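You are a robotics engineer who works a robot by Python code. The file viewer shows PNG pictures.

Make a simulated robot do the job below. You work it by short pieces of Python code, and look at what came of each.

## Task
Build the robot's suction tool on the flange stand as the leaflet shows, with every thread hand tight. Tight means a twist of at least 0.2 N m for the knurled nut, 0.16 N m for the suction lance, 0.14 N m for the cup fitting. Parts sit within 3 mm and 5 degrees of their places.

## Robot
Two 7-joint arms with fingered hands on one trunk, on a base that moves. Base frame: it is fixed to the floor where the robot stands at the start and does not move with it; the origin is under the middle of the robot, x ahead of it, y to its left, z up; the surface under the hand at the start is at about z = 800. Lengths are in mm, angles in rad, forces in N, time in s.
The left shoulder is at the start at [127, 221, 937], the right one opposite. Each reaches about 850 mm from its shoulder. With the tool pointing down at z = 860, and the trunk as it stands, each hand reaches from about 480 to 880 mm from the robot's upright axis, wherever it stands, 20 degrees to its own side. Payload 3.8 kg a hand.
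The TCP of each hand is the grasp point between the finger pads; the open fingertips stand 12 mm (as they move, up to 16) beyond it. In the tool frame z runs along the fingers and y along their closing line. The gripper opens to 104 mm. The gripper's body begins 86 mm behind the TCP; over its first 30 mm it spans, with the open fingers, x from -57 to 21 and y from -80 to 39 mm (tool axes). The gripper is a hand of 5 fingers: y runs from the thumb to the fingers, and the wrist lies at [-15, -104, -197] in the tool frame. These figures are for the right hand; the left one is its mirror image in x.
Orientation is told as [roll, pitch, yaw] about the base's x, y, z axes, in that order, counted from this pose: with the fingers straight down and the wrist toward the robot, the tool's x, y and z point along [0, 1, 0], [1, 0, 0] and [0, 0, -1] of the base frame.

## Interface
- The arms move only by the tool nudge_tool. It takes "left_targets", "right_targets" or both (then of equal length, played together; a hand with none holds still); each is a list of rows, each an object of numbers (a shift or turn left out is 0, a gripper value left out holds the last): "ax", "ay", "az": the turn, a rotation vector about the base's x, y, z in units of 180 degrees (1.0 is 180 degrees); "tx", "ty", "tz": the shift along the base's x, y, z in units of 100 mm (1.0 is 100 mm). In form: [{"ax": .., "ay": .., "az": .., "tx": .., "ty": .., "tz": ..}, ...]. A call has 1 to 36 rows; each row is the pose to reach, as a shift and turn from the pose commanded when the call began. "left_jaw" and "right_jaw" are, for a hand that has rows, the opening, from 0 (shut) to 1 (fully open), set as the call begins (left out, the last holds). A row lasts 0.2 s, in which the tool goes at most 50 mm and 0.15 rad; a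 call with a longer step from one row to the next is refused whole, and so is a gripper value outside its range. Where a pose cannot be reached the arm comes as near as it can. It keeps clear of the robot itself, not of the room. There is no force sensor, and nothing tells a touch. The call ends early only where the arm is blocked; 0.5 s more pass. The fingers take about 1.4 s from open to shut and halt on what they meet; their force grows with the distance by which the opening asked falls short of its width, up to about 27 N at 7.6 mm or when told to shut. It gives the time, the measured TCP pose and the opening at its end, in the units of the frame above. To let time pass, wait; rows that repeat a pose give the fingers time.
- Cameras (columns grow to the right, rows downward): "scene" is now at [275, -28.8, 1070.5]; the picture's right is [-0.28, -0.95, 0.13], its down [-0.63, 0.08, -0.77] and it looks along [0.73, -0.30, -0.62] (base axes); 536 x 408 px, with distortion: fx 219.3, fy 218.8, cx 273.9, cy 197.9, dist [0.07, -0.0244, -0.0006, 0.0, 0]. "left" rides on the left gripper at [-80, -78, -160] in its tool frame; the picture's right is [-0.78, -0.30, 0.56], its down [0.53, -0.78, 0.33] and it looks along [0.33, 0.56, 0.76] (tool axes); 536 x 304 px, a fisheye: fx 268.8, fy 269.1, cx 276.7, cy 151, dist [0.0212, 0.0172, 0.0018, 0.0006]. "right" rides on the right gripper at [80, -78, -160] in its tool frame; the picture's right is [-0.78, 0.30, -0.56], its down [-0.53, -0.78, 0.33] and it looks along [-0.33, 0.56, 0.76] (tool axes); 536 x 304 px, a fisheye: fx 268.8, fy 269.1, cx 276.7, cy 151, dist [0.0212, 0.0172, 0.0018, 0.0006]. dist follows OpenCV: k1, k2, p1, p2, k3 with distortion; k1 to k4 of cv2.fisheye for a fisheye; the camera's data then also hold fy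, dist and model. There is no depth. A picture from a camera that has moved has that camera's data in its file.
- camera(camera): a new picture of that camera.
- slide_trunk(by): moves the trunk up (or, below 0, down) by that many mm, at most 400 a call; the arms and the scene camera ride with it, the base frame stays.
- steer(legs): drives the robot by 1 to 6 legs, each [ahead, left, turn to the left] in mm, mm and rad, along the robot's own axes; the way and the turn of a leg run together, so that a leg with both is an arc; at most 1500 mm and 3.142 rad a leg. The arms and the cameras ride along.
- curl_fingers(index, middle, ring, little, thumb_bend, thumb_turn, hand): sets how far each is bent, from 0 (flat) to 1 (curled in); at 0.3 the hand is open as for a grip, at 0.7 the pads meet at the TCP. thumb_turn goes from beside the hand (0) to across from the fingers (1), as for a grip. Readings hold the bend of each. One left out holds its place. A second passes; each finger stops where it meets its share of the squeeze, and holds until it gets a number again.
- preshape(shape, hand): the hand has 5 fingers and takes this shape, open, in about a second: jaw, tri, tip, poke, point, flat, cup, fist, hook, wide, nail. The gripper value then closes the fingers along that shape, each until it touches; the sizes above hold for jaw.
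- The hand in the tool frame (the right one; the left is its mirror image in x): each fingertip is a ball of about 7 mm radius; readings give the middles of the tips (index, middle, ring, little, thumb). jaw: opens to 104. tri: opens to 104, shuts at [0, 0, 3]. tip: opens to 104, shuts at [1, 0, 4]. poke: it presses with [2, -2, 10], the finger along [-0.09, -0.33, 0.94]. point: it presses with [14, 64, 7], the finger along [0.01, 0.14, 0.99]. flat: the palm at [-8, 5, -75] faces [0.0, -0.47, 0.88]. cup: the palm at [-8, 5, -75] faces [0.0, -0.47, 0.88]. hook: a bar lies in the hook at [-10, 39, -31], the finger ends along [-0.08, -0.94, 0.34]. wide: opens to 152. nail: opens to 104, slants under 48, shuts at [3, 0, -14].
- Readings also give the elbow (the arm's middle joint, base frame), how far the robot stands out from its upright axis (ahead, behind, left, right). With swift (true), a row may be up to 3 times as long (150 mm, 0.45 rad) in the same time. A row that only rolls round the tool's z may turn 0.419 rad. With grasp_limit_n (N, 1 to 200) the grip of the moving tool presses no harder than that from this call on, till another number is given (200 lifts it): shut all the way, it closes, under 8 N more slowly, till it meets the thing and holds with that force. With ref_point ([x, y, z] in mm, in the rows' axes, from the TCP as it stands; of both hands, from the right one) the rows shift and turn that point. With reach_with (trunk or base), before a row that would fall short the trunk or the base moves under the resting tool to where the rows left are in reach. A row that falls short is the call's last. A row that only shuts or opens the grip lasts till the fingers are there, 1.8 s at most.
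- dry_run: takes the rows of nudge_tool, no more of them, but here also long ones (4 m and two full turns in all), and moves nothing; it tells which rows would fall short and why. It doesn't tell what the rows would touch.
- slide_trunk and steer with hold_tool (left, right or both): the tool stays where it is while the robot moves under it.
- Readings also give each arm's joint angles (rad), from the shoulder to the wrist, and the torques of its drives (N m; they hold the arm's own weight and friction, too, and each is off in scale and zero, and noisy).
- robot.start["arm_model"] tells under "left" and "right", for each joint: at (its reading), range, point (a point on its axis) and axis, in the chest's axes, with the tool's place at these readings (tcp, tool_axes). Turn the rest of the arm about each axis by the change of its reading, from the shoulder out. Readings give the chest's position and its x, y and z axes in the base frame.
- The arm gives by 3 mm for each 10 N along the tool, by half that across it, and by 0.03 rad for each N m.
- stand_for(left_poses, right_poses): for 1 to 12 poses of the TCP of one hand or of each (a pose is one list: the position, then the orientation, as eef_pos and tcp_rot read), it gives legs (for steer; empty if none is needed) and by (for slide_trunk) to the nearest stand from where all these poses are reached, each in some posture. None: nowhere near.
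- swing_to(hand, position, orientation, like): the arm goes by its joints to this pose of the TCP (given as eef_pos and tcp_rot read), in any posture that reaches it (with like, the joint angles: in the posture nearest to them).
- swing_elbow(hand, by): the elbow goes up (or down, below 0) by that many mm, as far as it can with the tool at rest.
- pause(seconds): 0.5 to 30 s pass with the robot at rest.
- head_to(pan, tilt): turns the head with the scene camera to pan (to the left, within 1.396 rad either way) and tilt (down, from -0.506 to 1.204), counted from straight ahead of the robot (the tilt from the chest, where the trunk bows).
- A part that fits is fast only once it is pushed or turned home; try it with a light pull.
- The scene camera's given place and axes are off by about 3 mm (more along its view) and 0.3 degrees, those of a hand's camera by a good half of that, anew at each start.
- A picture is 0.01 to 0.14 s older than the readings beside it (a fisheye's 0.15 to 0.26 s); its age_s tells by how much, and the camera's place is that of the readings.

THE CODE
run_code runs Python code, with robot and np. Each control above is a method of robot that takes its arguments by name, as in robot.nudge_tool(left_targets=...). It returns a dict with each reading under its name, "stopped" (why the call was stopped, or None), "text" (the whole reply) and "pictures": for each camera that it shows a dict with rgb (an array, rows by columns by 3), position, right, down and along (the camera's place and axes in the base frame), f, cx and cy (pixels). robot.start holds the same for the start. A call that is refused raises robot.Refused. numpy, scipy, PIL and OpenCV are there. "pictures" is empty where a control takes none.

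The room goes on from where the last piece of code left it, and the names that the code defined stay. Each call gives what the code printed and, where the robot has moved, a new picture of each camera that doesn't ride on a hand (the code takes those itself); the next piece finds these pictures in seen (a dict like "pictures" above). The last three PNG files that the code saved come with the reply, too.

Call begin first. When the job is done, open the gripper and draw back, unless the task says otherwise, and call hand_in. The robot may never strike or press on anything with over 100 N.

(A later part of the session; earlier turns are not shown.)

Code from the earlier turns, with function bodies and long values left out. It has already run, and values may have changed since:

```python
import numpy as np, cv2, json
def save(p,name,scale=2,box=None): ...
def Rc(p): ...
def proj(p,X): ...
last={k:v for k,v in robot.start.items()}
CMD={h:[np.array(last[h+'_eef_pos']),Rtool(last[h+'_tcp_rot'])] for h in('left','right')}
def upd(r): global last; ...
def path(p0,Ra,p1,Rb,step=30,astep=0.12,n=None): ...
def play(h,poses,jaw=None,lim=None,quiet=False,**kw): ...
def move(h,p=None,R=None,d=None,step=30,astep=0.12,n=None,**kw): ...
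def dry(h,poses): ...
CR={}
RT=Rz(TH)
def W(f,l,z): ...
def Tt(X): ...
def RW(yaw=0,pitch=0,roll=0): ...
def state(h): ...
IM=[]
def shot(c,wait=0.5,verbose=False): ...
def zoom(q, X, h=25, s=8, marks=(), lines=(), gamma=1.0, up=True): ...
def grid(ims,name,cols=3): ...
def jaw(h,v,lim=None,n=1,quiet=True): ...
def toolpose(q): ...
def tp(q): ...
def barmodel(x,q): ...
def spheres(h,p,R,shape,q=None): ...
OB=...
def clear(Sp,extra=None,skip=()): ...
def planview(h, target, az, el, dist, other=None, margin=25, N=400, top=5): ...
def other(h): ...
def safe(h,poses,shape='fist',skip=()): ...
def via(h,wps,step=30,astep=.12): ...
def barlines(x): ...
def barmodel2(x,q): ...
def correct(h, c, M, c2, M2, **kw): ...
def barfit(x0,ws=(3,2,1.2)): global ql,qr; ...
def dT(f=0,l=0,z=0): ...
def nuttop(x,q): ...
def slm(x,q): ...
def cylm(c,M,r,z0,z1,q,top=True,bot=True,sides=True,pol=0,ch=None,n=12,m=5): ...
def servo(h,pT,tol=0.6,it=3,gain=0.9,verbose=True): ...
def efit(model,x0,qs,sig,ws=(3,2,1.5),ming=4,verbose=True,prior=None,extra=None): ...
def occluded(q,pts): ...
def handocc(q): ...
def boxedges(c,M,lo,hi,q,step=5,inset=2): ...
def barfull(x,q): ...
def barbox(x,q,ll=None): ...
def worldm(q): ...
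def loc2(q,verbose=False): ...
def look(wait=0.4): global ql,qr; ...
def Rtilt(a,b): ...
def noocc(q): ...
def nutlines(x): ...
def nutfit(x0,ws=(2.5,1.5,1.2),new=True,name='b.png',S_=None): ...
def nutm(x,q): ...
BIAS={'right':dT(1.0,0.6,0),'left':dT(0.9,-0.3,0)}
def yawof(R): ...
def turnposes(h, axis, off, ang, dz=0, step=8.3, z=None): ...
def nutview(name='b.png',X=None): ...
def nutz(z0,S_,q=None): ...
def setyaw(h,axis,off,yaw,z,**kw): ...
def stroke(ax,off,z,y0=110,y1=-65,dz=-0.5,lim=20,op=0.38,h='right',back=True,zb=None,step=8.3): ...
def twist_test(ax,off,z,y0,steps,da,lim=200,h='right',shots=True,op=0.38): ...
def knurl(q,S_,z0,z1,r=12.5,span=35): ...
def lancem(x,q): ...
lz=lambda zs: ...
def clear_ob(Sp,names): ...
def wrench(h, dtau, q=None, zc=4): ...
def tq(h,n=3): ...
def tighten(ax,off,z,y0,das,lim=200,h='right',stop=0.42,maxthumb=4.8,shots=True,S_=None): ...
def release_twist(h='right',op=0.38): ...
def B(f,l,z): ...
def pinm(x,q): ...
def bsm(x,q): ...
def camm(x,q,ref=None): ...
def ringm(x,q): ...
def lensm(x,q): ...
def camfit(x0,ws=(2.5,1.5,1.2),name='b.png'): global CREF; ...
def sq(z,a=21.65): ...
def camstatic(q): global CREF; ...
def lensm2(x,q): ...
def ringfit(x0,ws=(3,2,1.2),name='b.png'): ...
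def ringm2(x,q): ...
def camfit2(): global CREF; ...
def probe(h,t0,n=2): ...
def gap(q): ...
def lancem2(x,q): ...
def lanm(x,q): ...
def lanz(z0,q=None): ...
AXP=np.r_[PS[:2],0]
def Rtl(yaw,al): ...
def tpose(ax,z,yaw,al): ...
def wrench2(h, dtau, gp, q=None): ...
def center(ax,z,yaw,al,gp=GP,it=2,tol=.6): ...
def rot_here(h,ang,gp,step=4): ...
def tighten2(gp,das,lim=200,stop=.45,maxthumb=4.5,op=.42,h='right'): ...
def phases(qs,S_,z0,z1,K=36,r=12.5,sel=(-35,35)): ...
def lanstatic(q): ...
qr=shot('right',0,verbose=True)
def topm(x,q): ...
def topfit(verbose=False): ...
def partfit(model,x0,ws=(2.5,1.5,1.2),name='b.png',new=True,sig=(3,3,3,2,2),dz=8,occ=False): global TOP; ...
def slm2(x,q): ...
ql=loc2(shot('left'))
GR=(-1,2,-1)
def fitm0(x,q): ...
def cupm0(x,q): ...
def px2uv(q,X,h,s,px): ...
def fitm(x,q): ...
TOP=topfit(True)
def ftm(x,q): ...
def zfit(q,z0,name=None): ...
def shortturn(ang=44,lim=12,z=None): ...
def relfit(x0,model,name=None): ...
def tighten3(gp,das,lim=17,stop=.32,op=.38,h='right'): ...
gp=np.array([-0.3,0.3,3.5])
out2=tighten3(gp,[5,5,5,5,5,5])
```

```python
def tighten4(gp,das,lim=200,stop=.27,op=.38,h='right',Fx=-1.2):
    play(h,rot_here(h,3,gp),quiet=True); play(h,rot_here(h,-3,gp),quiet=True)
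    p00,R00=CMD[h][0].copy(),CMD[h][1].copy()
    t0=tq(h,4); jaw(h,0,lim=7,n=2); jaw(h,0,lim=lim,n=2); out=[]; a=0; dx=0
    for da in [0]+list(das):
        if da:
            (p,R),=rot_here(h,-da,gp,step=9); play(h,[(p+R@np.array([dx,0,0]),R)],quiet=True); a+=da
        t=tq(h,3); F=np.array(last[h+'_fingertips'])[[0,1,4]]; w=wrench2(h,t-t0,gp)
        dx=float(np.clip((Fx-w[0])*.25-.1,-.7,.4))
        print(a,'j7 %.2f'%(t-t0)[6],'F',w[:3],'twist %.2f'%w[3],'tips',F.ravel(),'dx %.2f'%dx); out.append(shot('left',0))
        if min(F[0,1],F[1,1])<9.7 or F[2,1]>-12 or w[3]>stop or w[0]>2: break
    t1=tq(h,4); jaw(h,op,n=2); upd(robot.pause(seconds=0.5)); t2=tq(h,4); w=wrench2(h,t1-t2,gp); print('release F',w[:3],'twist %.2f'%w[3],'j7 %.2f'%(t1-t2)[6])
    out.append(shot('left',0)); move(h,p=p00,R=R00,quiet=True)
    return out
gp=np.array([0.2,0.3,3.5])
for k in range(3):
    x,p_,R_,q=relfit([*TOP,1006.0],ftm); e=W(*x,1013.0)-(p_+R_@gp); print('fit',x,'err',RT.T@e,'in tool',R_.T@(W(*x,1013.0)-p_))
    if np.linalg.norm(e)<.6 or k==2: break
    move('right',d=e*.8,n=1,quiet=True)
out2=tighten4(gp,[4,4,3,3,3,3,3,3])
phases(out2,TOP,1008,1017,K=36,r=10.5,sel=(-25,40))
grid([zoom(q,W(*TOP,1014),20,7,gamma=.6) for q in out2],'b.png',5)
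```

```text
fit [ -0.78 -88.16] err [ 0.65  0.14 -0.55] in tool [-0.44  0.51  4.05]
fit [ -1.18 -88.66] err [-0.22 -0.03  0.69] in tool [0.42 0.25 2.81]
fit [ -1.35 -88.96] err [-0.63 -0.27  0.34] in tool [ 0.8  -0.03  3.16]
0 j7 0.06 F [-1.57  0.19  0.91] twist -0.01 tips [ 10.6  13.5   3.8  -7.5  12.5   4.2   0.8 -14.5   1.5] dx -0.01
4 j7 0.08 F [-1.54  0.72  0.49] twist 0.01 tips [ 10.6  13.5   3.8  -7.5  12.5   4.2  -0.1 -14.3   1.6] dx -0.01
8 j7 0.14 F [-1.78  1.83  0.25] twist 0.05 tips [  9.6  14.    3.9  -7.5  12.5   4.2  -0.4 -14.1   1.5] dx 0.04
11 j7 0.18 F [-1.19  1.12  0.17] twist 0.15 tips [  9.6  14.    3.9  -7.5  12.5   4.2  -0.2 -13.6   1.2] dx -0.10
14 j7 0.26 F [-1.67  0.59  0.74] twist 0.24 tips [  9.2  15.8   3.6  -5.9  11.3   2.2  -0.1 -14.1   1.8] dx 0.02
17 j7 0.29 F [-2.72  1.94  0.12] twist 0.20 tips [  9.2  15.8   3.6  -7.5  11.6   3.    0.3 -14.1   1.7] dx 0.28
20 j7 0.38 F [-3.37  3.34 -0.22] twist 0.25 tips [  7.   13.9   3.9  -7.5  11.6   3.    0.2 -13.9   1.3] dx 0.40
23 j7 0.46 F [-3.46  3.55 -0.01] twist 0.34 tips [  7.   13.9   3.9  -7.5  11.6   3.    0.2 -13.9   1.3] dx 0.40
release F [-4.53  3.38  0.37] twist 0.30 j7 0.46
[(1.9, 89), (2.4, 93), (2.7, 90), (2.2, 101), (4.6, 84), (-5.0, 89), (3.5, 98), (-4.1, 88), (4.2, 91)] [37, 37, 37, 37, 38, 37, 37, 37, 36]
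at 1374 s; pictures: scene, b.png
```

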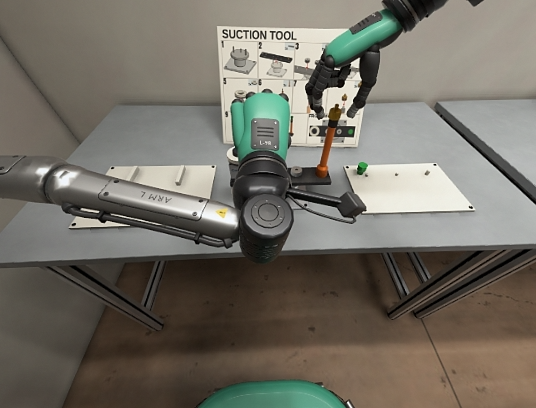

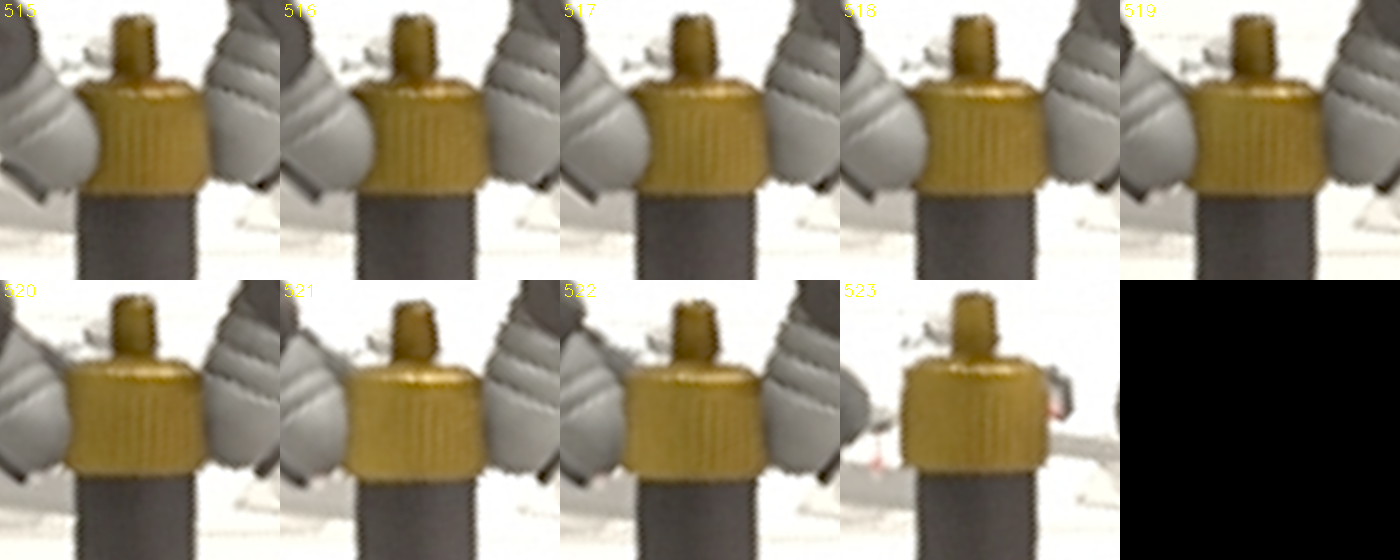

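```python
print(OB['lance2'])
move('right',p=np.r_[CMD['right'][0][:2],1062],step=12)
BIAS['right']=dT(1.2,1.0,0)
AXG=W(61.5,-216.3,0); OFF=np.array([-0.2,0.5,0])
p0,Ra=CMD['right']; pG=AXG+BIAS['right']-RW(70)@OFF; pG[2]=865
ps=path(p0,Ra,W(30,-215,1055),RW(75),25,.12,None); ps+=path(*ps[-1],W(55,-218,930),RW(70),25,.12,None); ps+=path(*ps[-1],pG,RW(70),15,.12,None)
print(dry('right',ps)); safe('right',ps+[(pG-[0,0,33],RW(70))],'tri')
```

```text
[(array([ 668.57, -257.22,  900.3 ]), 7.5), (array([ 668.57, -257.22,  906.3 ]), 7.5), (array([ 668.57, -257.22,  912.3 ]), 7.5), (array([ 668.57, -257.22,  918.3 ]), 7.5), (array([ 668.57, -257.22,  924.3 ]), 7.5), (array([ 668.57, -257.22,  930.3 ]), 7.5), (array([ 668.57, -257.22,  936.3 ]), 7.5), (array([ 668.57, -257.22,  942.3 ]), 7.5), (array([ 668.57, -257.22,  948.3 ]), 7.5), (array([ 668.57, -257.22,  954.3 ]), 7.5), (array([ 668.57, -257.22,  960.3 ]), 7.5), (array([ 668.57, -257.22,  966.3 ]), 7.5), (array([ 668.57, -257.22,  972.3 ]), 7.5), (array([ 668.57, -257.22,  978.3 ]), 7.5), (array([ 668.57, -257.22,  984.3 ]), 7.5), (array([ 668.57, -257.22,  990.3 ]), 7.5), (array([ 668.57, -257.22,  996.3 ]), 7.5), (array([ 668.57, -257.22, 1002.3 ]), 7.5), (array([ 668.57, -257.22, 1008.3 ]), 7.5), (array([ 668.57, -257.22, 1014.3 ]), 7.5), (array([ 668.57, -257.22,  998.3 ]), 10)]
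right T[  -0.15  -89.42 1062.6 ] rpy [ 0.1 -0.3 84.9] err [-1.05 -3.25  0.6 ] rot [ 0.3   0.09 -0.12] w 40.3 t 1375.2
every row is in reach
right fingertips at the last pose, as now bent (base frame): [[689.0, -376.0, 860.0], [702.0, -387.0, 860.0], [691.0, -423.0, 920.0], [698.0, -431.0, 926.0], [658.0, -422.0, 861.0]]
clear [28, 29, 39, 54, 72, 91, 82, 76, 74, 74, 78, 75, 62, 49, 36, 23, 10, -23] ikerr 0 q [ 1.75  0.84 -1.69  1.1   2.21 -1.11 -1.16]
at 1375 s; pictures: scene
```

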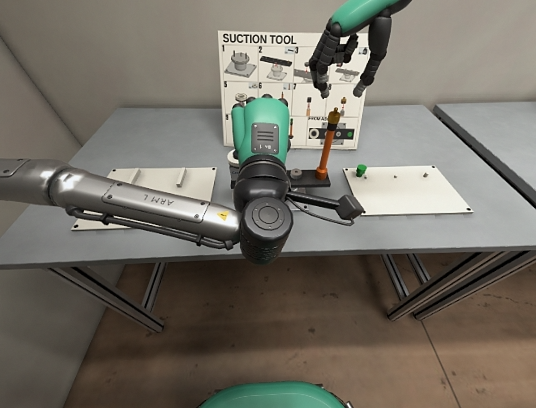

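```python
play('right',ps,jaw=0.42)
move('right',p=np.r_[CMD['right'][0][:2],856],step=10)
q=shot('right'); print(tp(q))
def cupm(x,q):
    c=W(*x[:3]); M=Rtilt(x[3],x[4])
    a=cylm(c,M,11.85,29.3,29.3,q,bot=False,sides=False,n=24,ch=GR); b=cylm(c,M,7.4,0,6,q,top=False,n=14,m=4,ch=GR)
    return a+b
x=efit(lambda x,q:cupm([x[0],x[1],808.2,0,0],q),[61.5,-216.3],[noocc(q)],[3,3])
p_,R_=toolpose(q); print('cup in tool',R_.T@(W(*x,827)-p_))
save(q,'a.png',2)
grid([zoom(q,W(61.5,-216.3,825),30,10,gamma=.7,lines=[m[0] for m in cupm([*x,808.2,0,0],q)])],'b.png',1)
```

```text
right T[  61.39 -218.27  862.1 ] rpy [-0.1 -0.2 70.1] err [-0.95 -2.57 -2.9 ] rot [ 0.14 -0.11  0.1 ] w 43.6 t 1379.0
right T[  62.09 -217.87  854.8 ] rpy [-0.1 -0.1 70.1] err [-0.25 -2.17 -1.2 ] rot [ 0.03 -0.07  0.1 ] w 43.6 t 1379.6
cam-pose 524 T[  60.73 -218.11  854.48] rpy [-0.17 -0.12 70.12] nlm 2
fit [  61.59 -216.07] sd [0.1  0.08] n 39 med px 0.25
cup in tool [-0.03  2.16 27.48]
at 1380 s; pictures: scene, a.png, b.png
```

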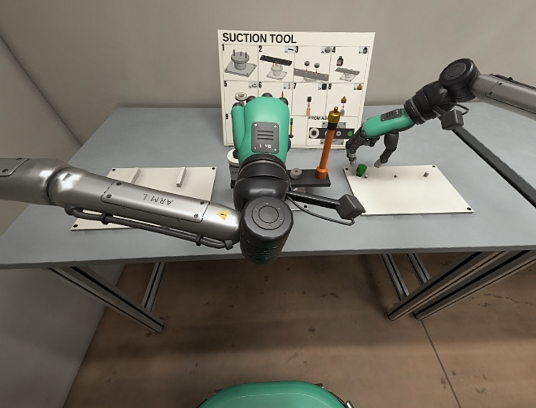

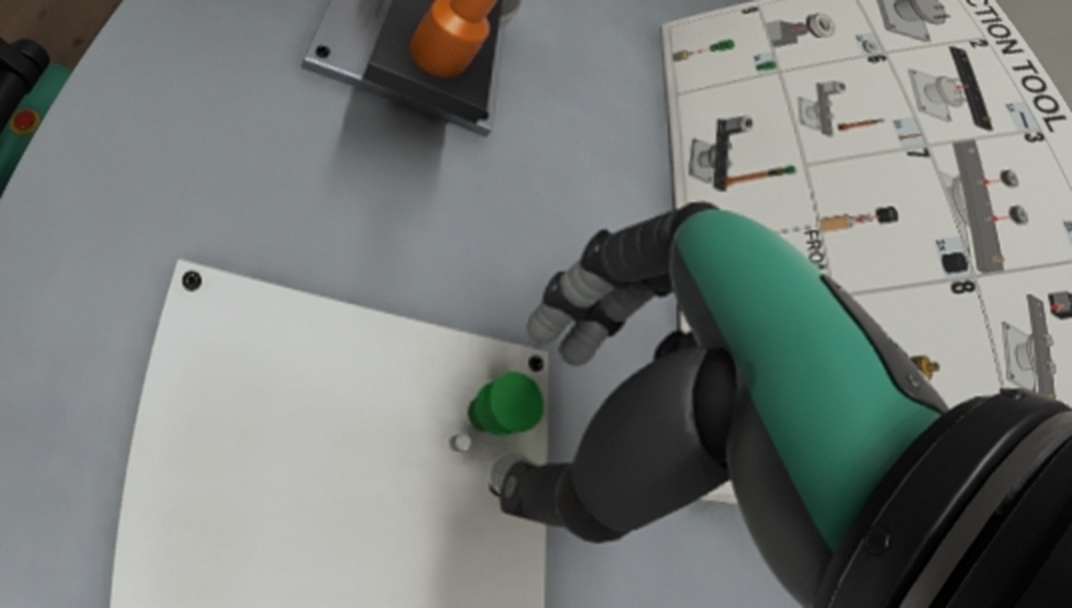

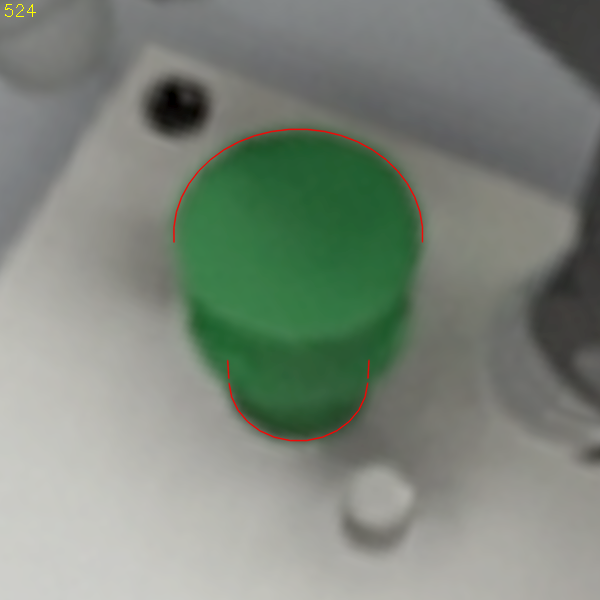

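```python
e=R_@np.array([0.2,1.3,0])
move('right',p=np.r_[(CMD['right'][0]+e)[:2],831.8],step=8)
jaw('right',0.27,n=2)
def cuprel(z0=808.2):
    q=shot('right'); x=efit(lambda x,q:cupm([x[0],x[1],z0,0,0],q),[61.5,-216.3],[noocc(q)],[3,3],verbose=False)
    p_,R_=toolpose(q); print(tp(q),'cup',x,'in tool',R_.T@(W(*x,827)-p_),np.array(last['right_fingertips'])[[0,1,4]].ravel()); return q,x,p_,R_
q,x,p_,R_=cuprel()
grid([zoom(q,W(61.5,-216.3,825),30,10,gamma=.7,lines=[m[0] for m in cupm([*x,808.2,0,0],q)])],'b.png',1)
```

```text
right T[  61.6  -217.21  830.9 ] rpy [-0.1 -0.1 70.1] err [-0.99 -2.8  -0.9 ] rot [ 0.03 -0.07  0.1 ] w 43.6 t 1381.4
cam-pose 525 T[  60.62 -218.02  831.19] rpy [-0.21 -0.04 70.11] nlm 2 cup [  61.94 -216.34] in tool [-0.65  2.03  4.2 ] [  9.1  20.1   3.4  -9.1  20.9   4.1   0.1 -21.9   3.8]
at 1383 s; pictures: scene, b.png
```

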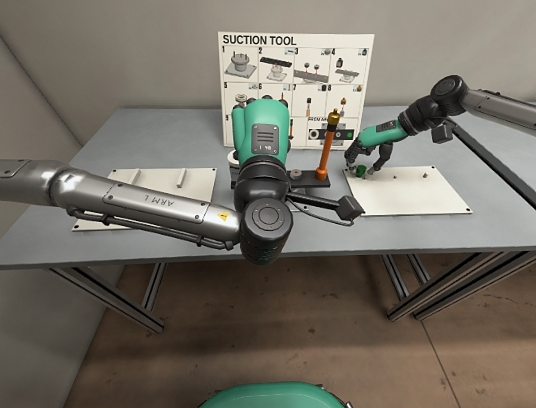

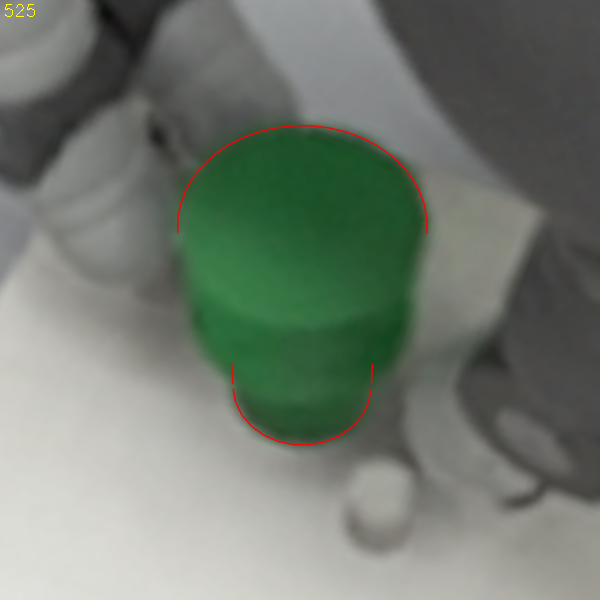

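```python
for k in range(2):
    e=R_@np.r_[(R_.T@(W(*x,827)-p_))[:2]-[-0.3,0.7],0]
    if np.linalg.norm(e)<.5: break
    move('right',d=e,n=1,quiet=True); q,x,p_,R_=cuprel()
jaw('right',0,lim=6,n=3); q1,x,p_,R_=cuprel(); print(state('right'))
jaw('right',0,lim=12,n=2); q2,x,p_,R_=cuprel(); print(state('right'))
grid([zoom(q,W(61.5,-216.3,825),30,10,gamma=.7,lines=[m[0] for m in cupm([*x,808.2,0,0],q)]) for q in (q1,q2)],'b.png',2)
```

```text
cam-pose 526 T[  62.08 -216.42  832.37] rpy [-0.17 -0.06 70.05] nlm 1 cup [  62.57 -216.48] in tool [-0.46  0.1   5.37] [  9.1  20.1   3.4  -9.1  20.9   4.1   0.1 -21.9   3.8]
cam-pose 527 T[  62.12 -217.2   831.23] rpy [-0.29 -0.06 70.08] nlm 2 cup [  61.91 -216.13] in tool [0.58 0.93 4.23] [  9.1  20.1   3.4  -9.1  20.9   4.1   0.1 -21.9   3.8]
cam-pose 528 T[  62.13 -217.21  831.21] rpy [-0.3  -0.06 70.07] nlm 2 cup [  61.26 -217.55] in tool [ 0.72 -0.62  4.2 ] [  9.4  12.9   4.6  -8.2  11.7   4.2  -0.8 -16.7   2.8]
right T[  63.27 -217.05  832.1 ] rpy [-0.1 -0.1 70.1] err [-0.06 -3.15  0.3 ] rot [ 0.03 -0.07  0.1 ] w 11.2 t 1387.4
cam-pose 529 T[  62.13 -217.2   831.23] rpy [-0.29 -0.06 70.08] nlm 2 cup [  61.77 -216.96] in tool [0.44 0.09 4.23] [  9.4  13.1   4.5  -9.2  11.5   3.3  -0.8 -16.3   2.9]
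right T[  63.23 -216.96  832.1 ] rpy [-0.1 -0.1 70.1] err [-0.1  -3.06  0.3 ] rot [ 0.03 -0.07  0.1 ] w 11.5 t 1388.5
at 1389 s; pictures: scene, b.png
```

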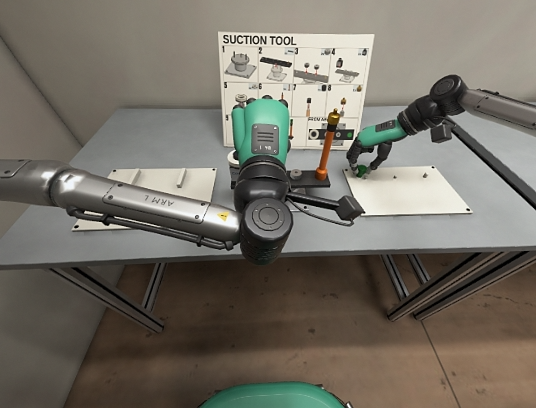

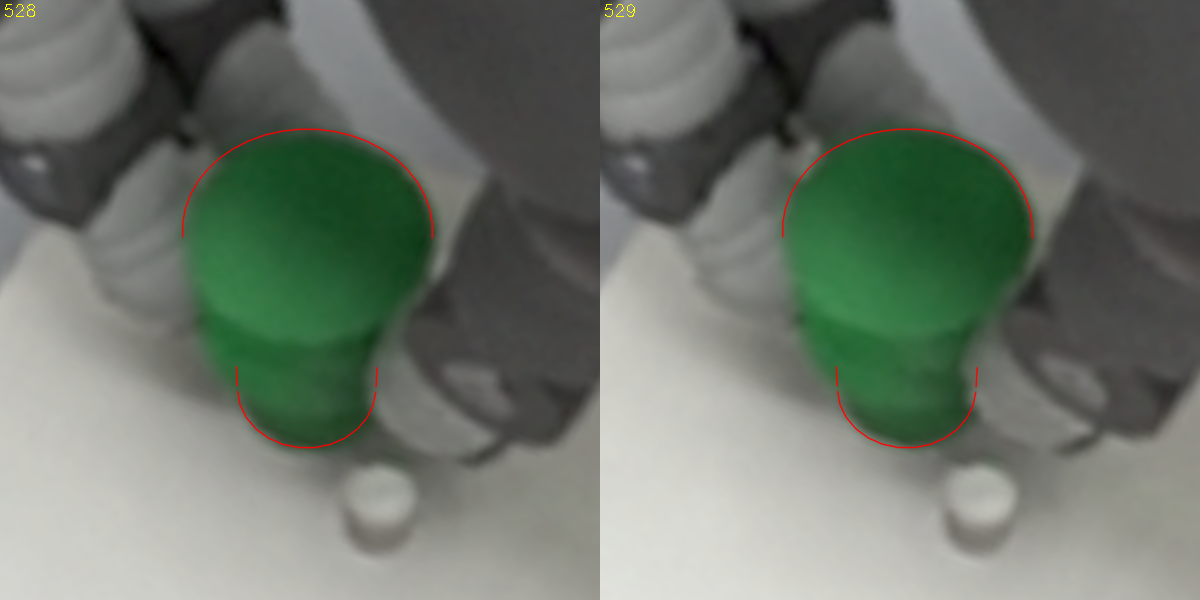

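```python
move('right',d=[0,0,25],step=5)
q=shot('right'); p_,R_=toolpose(q); print(np.array(last['right_fingertips'])[[0,1,4]].ravel())
grid([zoom(q,p_+R_@[0,0,8],35,10,gamma=.7)],'b.png',1)
OB['lance2']+= [(W(-1.5,-88.6,1013),11),(W(-1.5,-88.6,1026),5)]
BIAS['right']=dT(1.6,2.4,0); OFF=np.array([0.3,0,0])
p0,Ra=CMD['right']
pC=np.array(AXP)+BIAS['right']-RW(80)@OFF; pC[2]=1085
ps=path(p0,Ra,W(55,-218,930),RW(70),25,.12,None); ps+=path(*ps[-1],W(25,-200,1085),RW(76),25,.12,None); ps+=path(*ps[-1],pC,RW(80),20,.12,None)
print(dry('right',ps+[(pC-[0,0,45],RW(80))])); safe('right',ps,'tri')
```

```text
right T[  62.94 -216.    856.1 ] rpy [-0.1 -0.1 70.1] err [-0.39 -2.1  -0.7 ] rot [ 0.03 -0.07  0.1 ] w 11.5 t 1389.9
[  9.4  13.1   4.5  -9.2  11.5   3.3  -0.8 -16.3   2.9]
every row is in reach
right fingertips at the last pose, as now bent (base frame): [[669.0, -242.0, 1034.0], [683.0, -253.0, 1035.0], [688.0, -276.0, 1104.0], [698.0, -283.0, 1109.0], [662.0, -272.0, 1036.0]]
clear [26, 51, 75, 76, 69, 66, 68, 73, 82, 89, 73, 60, 50, 43, 43, 46] ikerr 0 q [ 2.16  0.72 -1.57  1.3   2.23 -1.42 -0.76]
at 1390 s; pictures: scene, b.png
```

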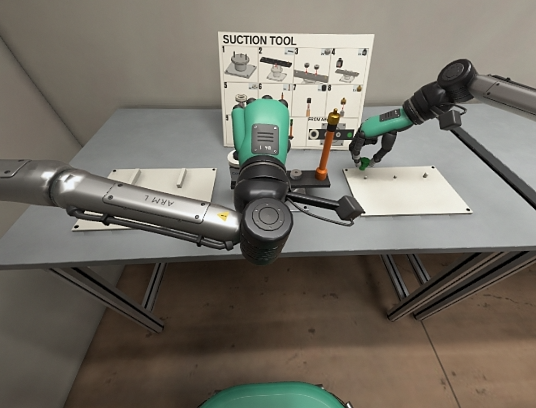

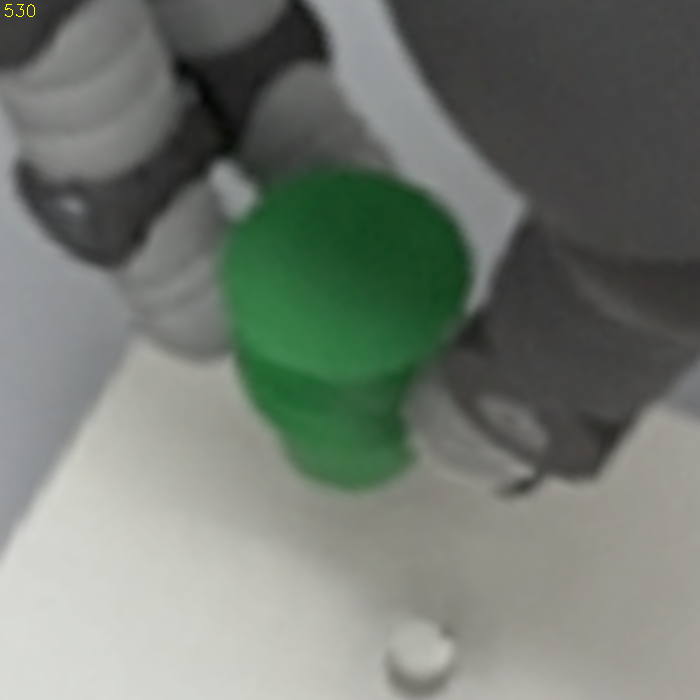

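```python
play('right',ps)
move('right',p=np.r_[CMD['right'][0][:2],1063],step=8)
look(); print(tp(qr)); print(np.array(last['right_fingertips'])[[0,1,4]].ravel())
TOP=topfit(True)
p_,R_=toolpose(qr); c=Tt(p_+R_@[0.4,0,23]); print(c)
x=[*c,0,0]
grid([zoom(q,W(*TOP,1042),32,10,gamma=.7) for q in (ql,qr)]+[zoom(q,W(*TOP,1042),32,10,gamma=.7,lines=[m[0] for m in cupm(x,q)]+[(m[0],(0,0,255)) for m in ftm([*TOP,1005.9,0,0],q)]) for q in (ql,qr)],'b.png',2)
```

```text
right T[   0.07  -87.6  1083.3 ] rpy [ 0.1 -0.2 80. ] err [-0.33 -1.35 -1.7 ] rot [0.19 0.08 0.01] w 11.4 t 1394.0
right T[  -0.9   -88.65 1061.1 ] rpy [ 0.2 -0.1 80.1] err [-1.3 -2.4 -1.9] rot [0.09 0.16 0.07] w 11.2 t 1394.9
cam-pose 531 T[  -1.25  -89.61 1062.55] rpy [ 0.01 -0.16 79.83] nlm 3
[  9.4  13.1   4.5  -8.   10.7   3.9  -0.2 -16.2   2.9]
fit [ -1.68 -88.62] sd [0.15 0.08] n 51 med px 0.27
[  -1.63  -89.48 1039.55]
at 1395 s; pictures: scene, b.png
```

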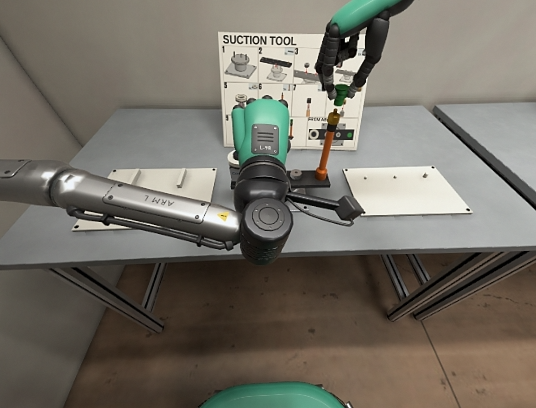

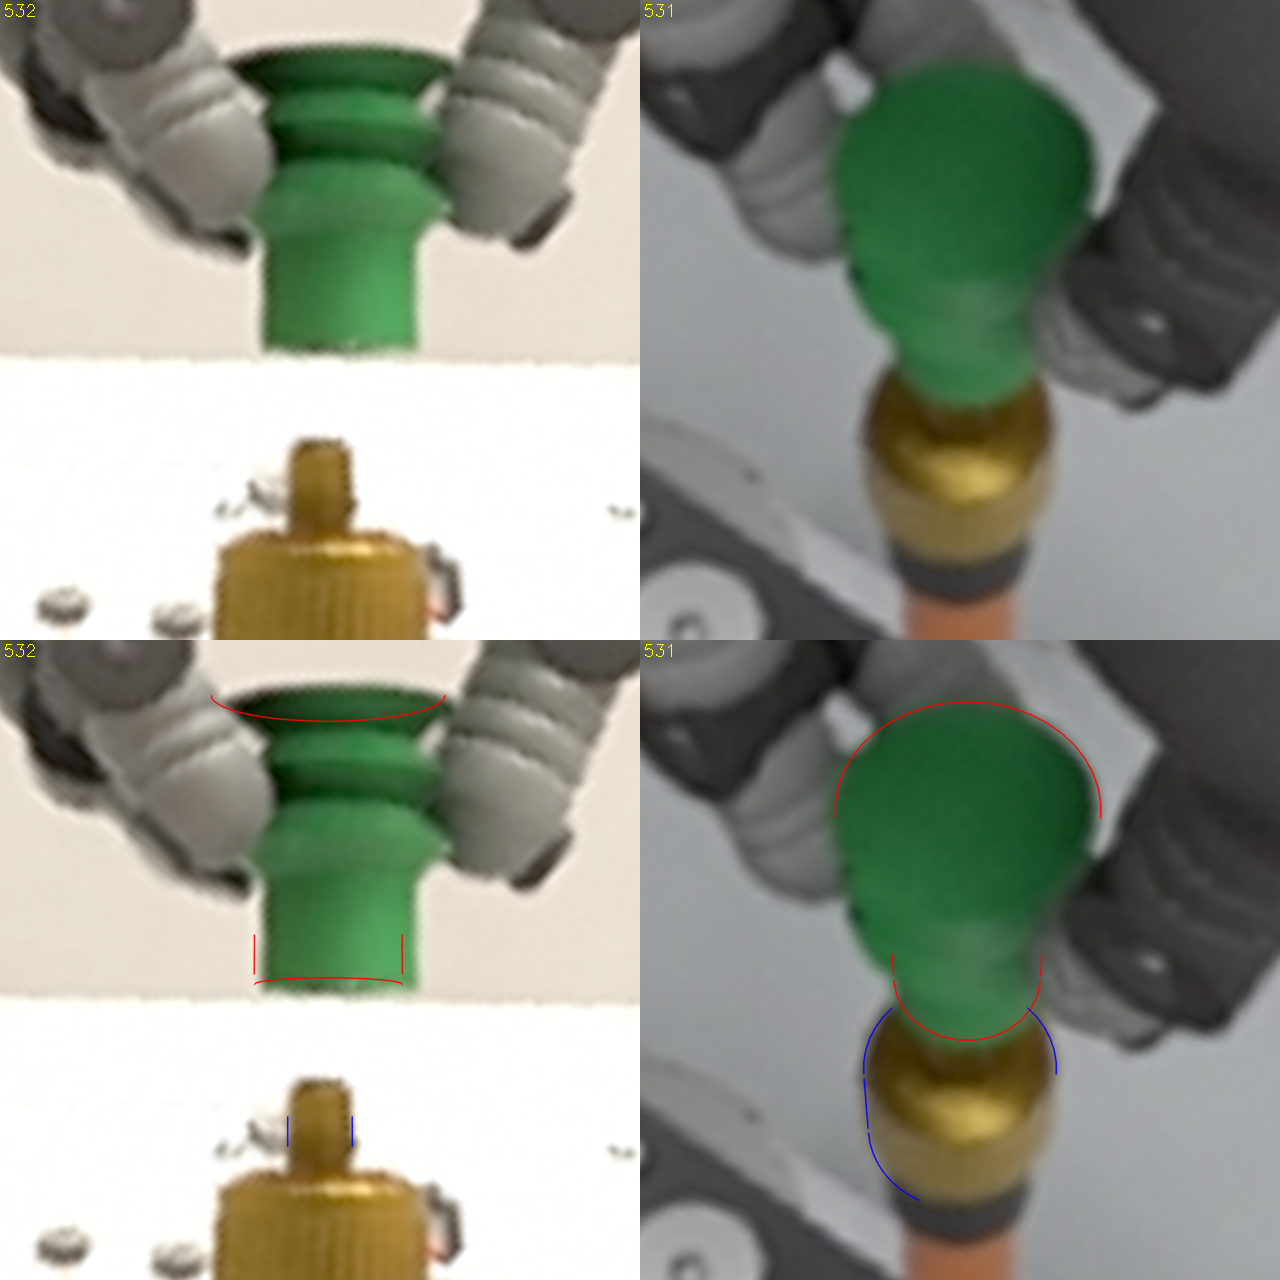

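```python
def cpm(x,q):
    c=W(*x[:3]); M=Rtilt(x[3],x[4])
    if q['cam']=='right':
        a=cylm(c,M,11.7,29.6,29.6,q,bot=False,sides=False,n=24,ch=GR); b=cylm(c,M,7.55,0,5,q,top=False,n=14,m=4,ch=GR)
        return a+[(b[0][0][:-3],0,GR)]
    b=cylm(c,M,7.55,0,10,q,top=False,bot=False,m=10); far=cylm(c,M,7.55,0,0,q,top=True,bot=False,sides=False,n=14); near=cylm(c,M,7.55,0,0,q,top=False,bot=True,sides=False,n=14)
    lip=cylm(c,M,11.7,29.6,29.6,q,top=False,bot=True,sides=False,n=20)
    bt=far if q['position'][2]<c[2] else near
    return b+[(bt[0][0][2:-2],0,None),(lip[0][0][4:-4],0,None)]
def fitfit():
    return efit(lambda x,q:ftm([x[0],x[1],1005.9,0,0],q),TOP,[noocc(ql),noocc(qr)],[2,2],ws=(1.5,1.2),verbose=False)
x=partfit(cpm,[-2.2,-90.3,1039,0,0],new=False,dz=10,sig=(3,3,3,2,2),name=None); print('fitting',fitfit())
move('right',d=dT(*(TOP-x[:2]),-6.5),step=4)
x=partfit(cpm,[*TOP,x[2]-6.5,x[3],x[4]],dz=10,sig=(3,3,3,2,2)); print('fitting',fitfit())
```

```text
fit [  -0.17  -91.16 1038.75   -4.98   -2.62] sd [0.2  0.13 0.08 0.42 0.56] n 70 med px 0.23
top [ -1.68 -88.62] rel [ 1.51 -2.54] z 1038.75 in tool [-1.34 -1.4  23.79] tcp z 1062.5 tips [  9.4  13.1   4.5  -8.   10.7   3.9  -0.2 -16.2   2.9]
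fitting [ -1.32 -88.7 ]
right T[  -1.42  -85.84 1055.5 ] rpy [ 0.2 -0.1 80.1] err [-0.31 -2.12 -1.  ] rot [0.09 0.16 0.07] w 11.2 t 1396.3
fit [  -1.49  -87.9  1031.39   -4.47   -3.79] sd [0.2  0.09 0.08 0.36 0.52] n 71 med px 0.21
top [ -1.51 -88.61] rel [0.02 0.7 ] z 1031.39 in tool [-1.67 -1.06 24.19] tcp z 1055.6 tips [  9.4  13.1   4.5  -8.   10.7   3.9  -0.2 -16.2   2.9]
fitting [ -1.14 -88.61]
at 1397 s; pictures: scene, b.png
```

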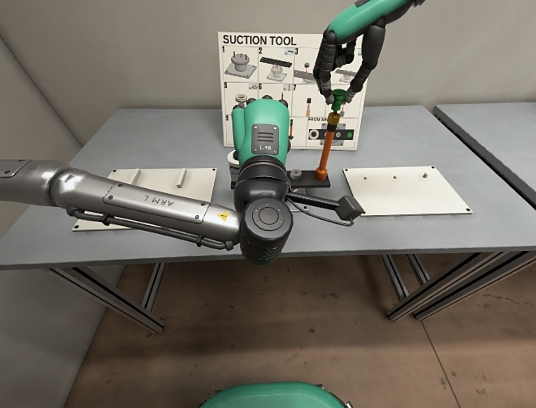

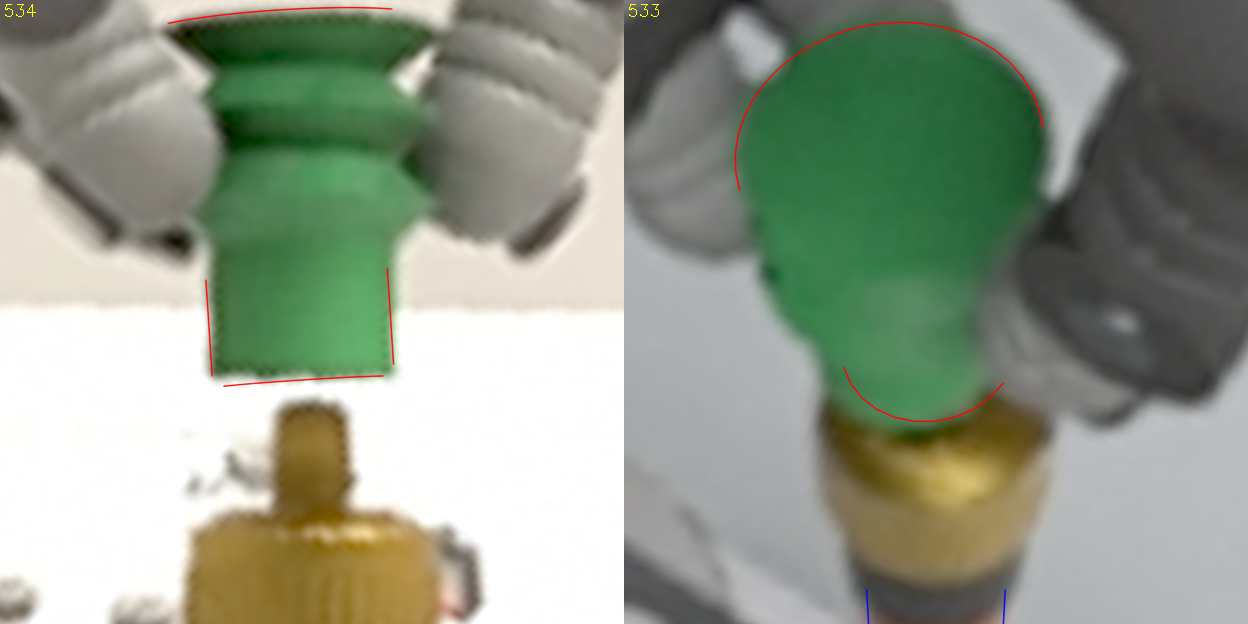

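```python
x0=[-2.3,-87.8,1032,0,0]
x=efit(cpm,x0,[noocc(ql),noocc(qr)],(3,3,3,2,2),ws=(1.5,1.2))
ims=[]
for q,mm in zip((ql,qr),efit.M):
    uv=proj(q,np.vstack([m[0] for m in cpm(x,q)])); print(np.round(((uv-mm[0])*mm[1]).sum(1),1), mm[2].astype(int))
    c=uv.mean(0).astype(int); x0_,y0_=c-35; y0_=max(y0_,0); im=cv2.resize(q['rgb'][y0_:y0_+70,x0_:x0_+70],None,fx=9,fy=9,interpolation=cv2.INTER_CUBIC).copy()
    for p in uv: cv2.circle(im,tuple(((p-[x0_,y0_]+.5)*9).astype(int)),2,(255,0,0),-1)
    for p in mm[0][mm[2]]: cv2.circle(im,tuple(((p-[x0_,y0_]+.5)*9).astype(int)),2,(0,0,255),-1)
    ims.append(im)
grid(ims,'b.png',2)
```

```text
fit [  -3.56  -87.47 1032.02   -2.68    0.75] sd [0.17 0.09 0.1  0.4  0.53] n 57 med px 0.18
[ 0.  -0.  -0.  -0.2 -0.3 -0.6 -0.6 -0.6 -0.6 -0.7  0.2  0.1 -0.1  0.   0.   0.1 -0.  -0.  -0.3 -0.3  0.7  0.5  0.4  0.4  0.2  0.   0.1 -0.2 -0.2 -0.1 -1.2
 -1.2 -1.2 -1.2 -1.2 -1.2 -1.2 -1.3 -1.3 -1.3 -1.3 -1.3] [1 1 1 1 1 1 1 1 1 1 1 1 1 1 1 1 1 1 1 1 1 1 1 1 1 1 1 1 1 1 0 0 0 0 0 0 0 0 0 0 0 0]
[ 0.3  0.2  0.3  0.4  0.4  0.2  0.5  0.6  0.2  0.1 -0.2 -0.5 -0.1 -0.3 -0.5 -0.5 -0.  -0.1  0.1 -0.2 -0.2  0.2 -0.2 -0.2  0.1 -0.3 -0.3 -0.   0.3  0.4  0.3
  0.   1.1  1.2  1. ] [0 0 0 0 0 1 1 1 1 1 1 1 1 1 1 1 1 1 1 1 1 1 0 0 1 1 1 1 1 1 1 1 1 0 1]
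at 1397 s; pictures: b.png
```

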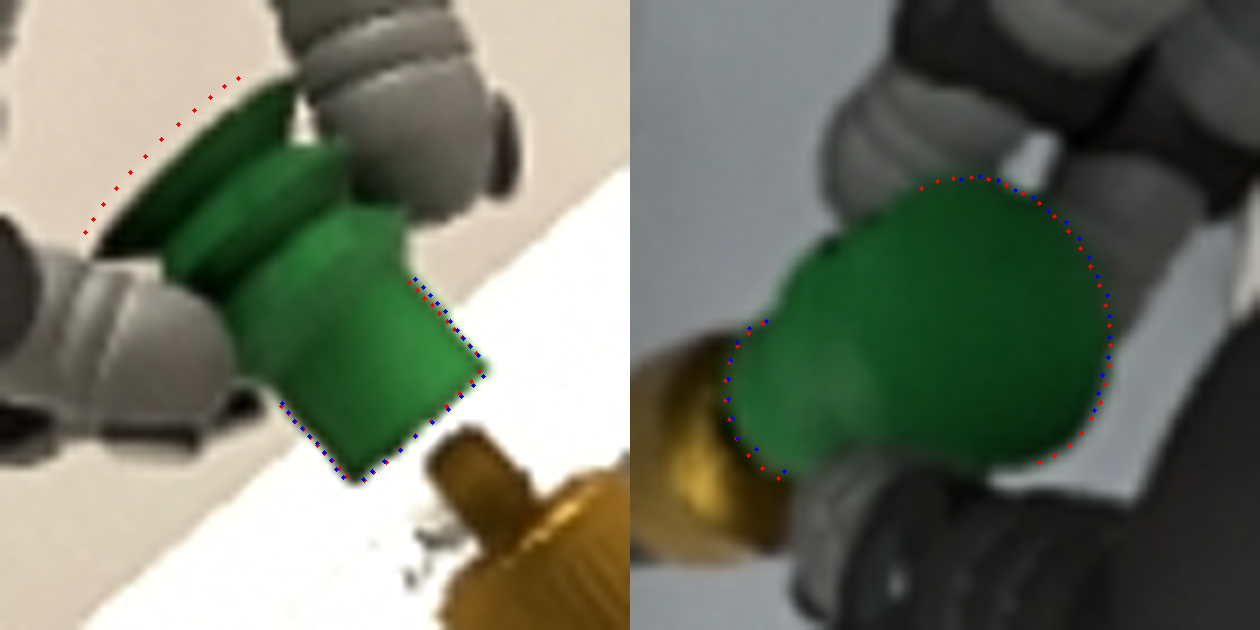

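```python
def cpm_(x,q,H,RL,RN):
    c=W(*x[:3]); M=Rtilt(x[3],x[4])
    if q['cam']=='right':
        a=cylm(c,M,RL,H,H,q,bot=False,sides=False,n=24,ch=GR); b=cylm(c,M,RN,0,5,q,top=False,n=14,m=4,ch=GR)
        return a+[(b[0][0][:-3],0,GR)]
    b=cylm(c,M,RN,0,10,q,top=False,bot=False,m=10); far=cylm(c,M,RN,0,0,q,top=True,bot=False,sides=False,n=14)
    lip=cylm(c,M,RL,H,H,q,top=False,bot=True,sides=False,n=20)
    return b+[(far[0][0][2:-2],0,None),(lip[0][0][4:-4],0,None)]
xx=efit(lambda x,q:cpm_(x[:5],q,*x[5:]),[-3,-87.6,1032,0,0,28,12,7.7],[noocc(ql),noocc(qr)],(3,3,3,2,2,1,.5,.4),ws=(1.5,1.2,1.2))
xx2=efit(lambda x,q:cpm_(x[:5],q,*x[5:]),[-2,-90.5,1039,0,0,28,12,7.7],[noocc(IM[532]),noocc(IM[531])],(3,3,3,2,2,1,.5,.4),ws=(1.5,1.2,1.2))
CP=(xx[5:]+xx2[5:])/2
def cpm(x,q): return cpm_(x,q,*CP)
x=partfit(cpm,xx[:5],new=False,dz=10,sig=(3,3,3,2,2),ws=(1.5,1.2))
```

```text
fit [  -3.2   -87.4  1031.79   -0.72   -0.88   28.2    12.66    7.68] sd [0.21 0.08 0.11 0.55 0.81 0.23 0.2  0.06] n 62 med px 0.1
fit [  -1.28  -90.79 1038.94   -2.88   -1.7    28.87   11.89    7.8 ] sd [0.18 0.08 0.13 0.56 0.78 0.21 0.11 0.06] n 65 med px 0.19
fit [  -2.89  -87.57 1031.7    -2.45   -1.26] sd [0.14 0.09 0.06 0.49 0.44] n 69 med px 0.24
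Traceback (most recent call last):
  File "code159", line 13, in <module>
    x=partfit(cpm,xx[:5],new=False,dz=10,sig=(3,3,3,2,2),ws=(1.5,1.2))
  File "code118", line 15, in partfit
    p_,R_=toolpose(qr); print('top',TOP,'rel',x[:2]-TOP,'z',round(x[2],2),'in tool',R_.T@(W(*x[:3])-p_),'tcp z',round(p_[2],1),'tips',np.array(last['right_fingertips'])[[0,1,4]].ravel())
          ~~~~~~~~^^^^
  File "code23", line 10, in toolpose
    h=q['cam']; R=Rc(q)@CR[h].T; return q['position']-R@CP[h],R
                                                        ~~^^^
IndexError: only integers, slices (`:`), ellipsis (`...`), numpy.newaxis (`None`) and integer or boolean arrays are valid indices
at 1397 s; pictures: none, as the robot has not moved
```

```python
CUPP=CP.copy()
import linecache,re
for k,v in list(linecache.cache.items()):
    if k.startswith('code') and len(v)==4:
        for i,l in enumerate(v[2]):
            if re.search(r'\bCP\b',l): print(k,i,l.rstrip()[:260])
```

```text
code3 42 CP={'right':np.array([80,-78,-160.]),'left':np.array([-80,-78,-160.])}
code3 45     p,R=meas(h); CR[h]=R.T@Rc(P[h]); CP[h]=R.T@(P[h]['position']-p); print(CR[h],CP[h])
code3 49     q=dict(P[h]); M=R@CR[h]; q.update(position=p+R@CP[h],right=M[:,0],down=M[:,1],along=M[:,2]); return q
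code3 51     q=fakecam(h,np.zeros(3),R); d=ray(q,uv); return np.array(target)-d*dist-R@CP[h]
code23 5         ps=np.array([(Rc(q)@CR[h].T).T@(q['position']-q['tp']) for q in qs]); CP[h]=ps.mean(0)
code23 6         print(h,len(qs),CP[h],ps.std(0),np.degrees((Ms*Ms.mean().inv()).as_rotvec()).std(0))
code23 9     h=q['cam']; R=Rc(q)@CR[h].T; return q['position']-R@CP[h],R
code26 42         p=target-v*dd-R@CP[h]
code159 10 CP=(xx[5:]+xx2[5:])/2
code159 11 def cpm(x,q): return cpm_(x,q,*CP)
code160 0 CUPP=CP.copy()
at 1397 s; pictures: none, as the robot has not moved
```

```python
q=IM[531]; R=Rc(q)@CR['right'].T
CP={'right':R.T@(q['position']-W(-1.25,-89.61,1062.55))}
qs=[q for q in IM[:40] if q['cam']=='left']; CP['left']=np.mean([(Rc(q)@CR['left'].T).T@(q['position']-q['tp']) for q in qs],0)
print(CP); print(tp(IM[529])); print(tp(IM[524]))
def cpm(x,q): return cpm_(x,q,28.3,12.3,7.7)
x=partfit(cpm,xx[:5],new=False,dz=10,sig=(3,3,3,1.5,1.5),ws=(1.5,1.2)); print(fitfit())
```

```text
{'right': array([  77.96,  -78.49, -160.38]), 'left': array([ -80.66,  -77.84, -160.98])}
cam-pose 529 T[  62.13 -217.2   831.24] rpy [-0.29 -0.06 70.08] nlm 2
cam-pose 524 T[  60.73 -218.11  854.48] rpy [-0.17 -0.12 70.12] nlm 2
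fit [  -3.11  -87.5  1031.8    -1.88   -0.83] sd [0.13 0.08 0.06 0.44 0.4 ] n 65 med px 0.19
top [ -1.51 -88.61] rel [-1.61  1.11] z 1031.8 in tool [-0.   -0.95 23.78] tcp z 1055.6 tips [  9.4  13.1   4.5  -8.   10.7   3.9  -0.2 -16.2   2.9]
[ -1.14 -88.61]
at 1397 s; pictures: b.png
```

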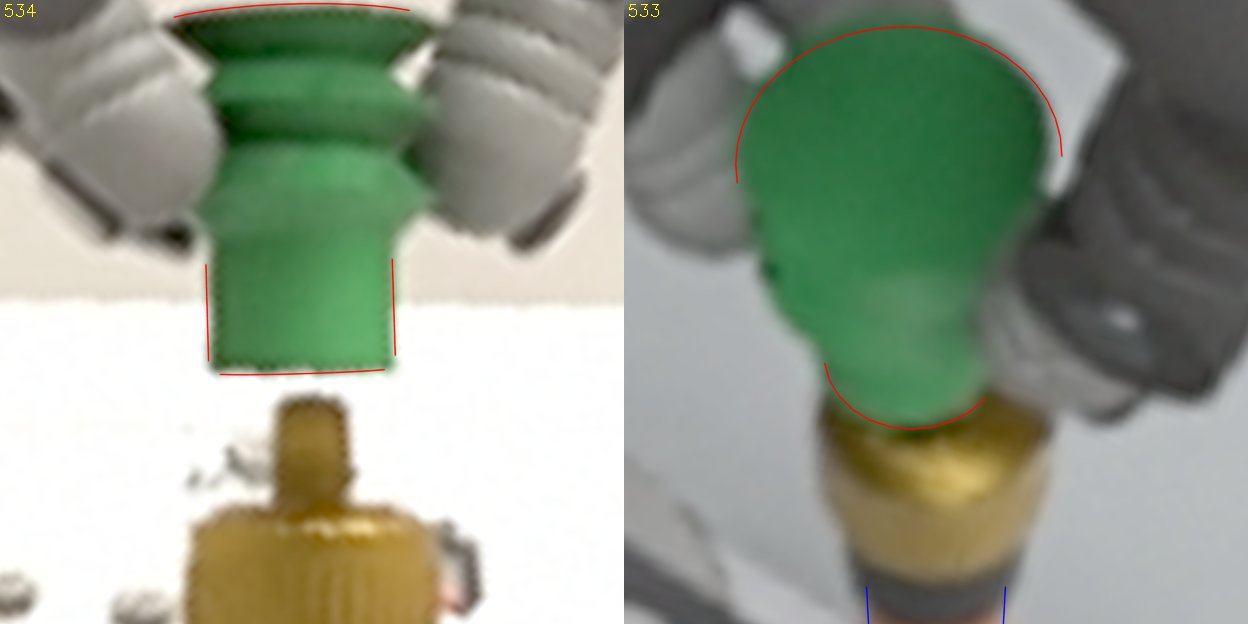

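```python
move('right',d=dT(2.0,-1.2,-0.5),n=1)
def cpm(x,q): return cpm_(x,q,28.3,12.1,7.7)
x=partfit(cpm,[-1.3,-88.6,1031.3,0,0],dz=10,sig=(3,3,3,1,1),ws=(2,1.5,1.2)); print(fitfit())
```

```text
right T[   0.33  -86.41 1055.2 ] rpy [ 0.2 -0.1 80.1] err [-0.55 -1.49 -0.8 ] rot [0.09 0.16 0.07] w 11.2 t 1397.3
fit [  -0.99  -88.34 1032.04   -2.01   -0.38] sd [0.12 0.08 0.06 0.37 0.41] n 76 med px 0.21
top [ -1.38 -88.63] rel [0.39 0.29] z 1032.04 in tool [ 0.36 -0.89 22.82] tcp z 1054.9 tips [  9.4  13.1   4.5  -8.   10.7   3.9  -0.2 -16.2   2.9]
[ -0.79 -88.51]
at 1398 s; pictures: scene, b.png
```

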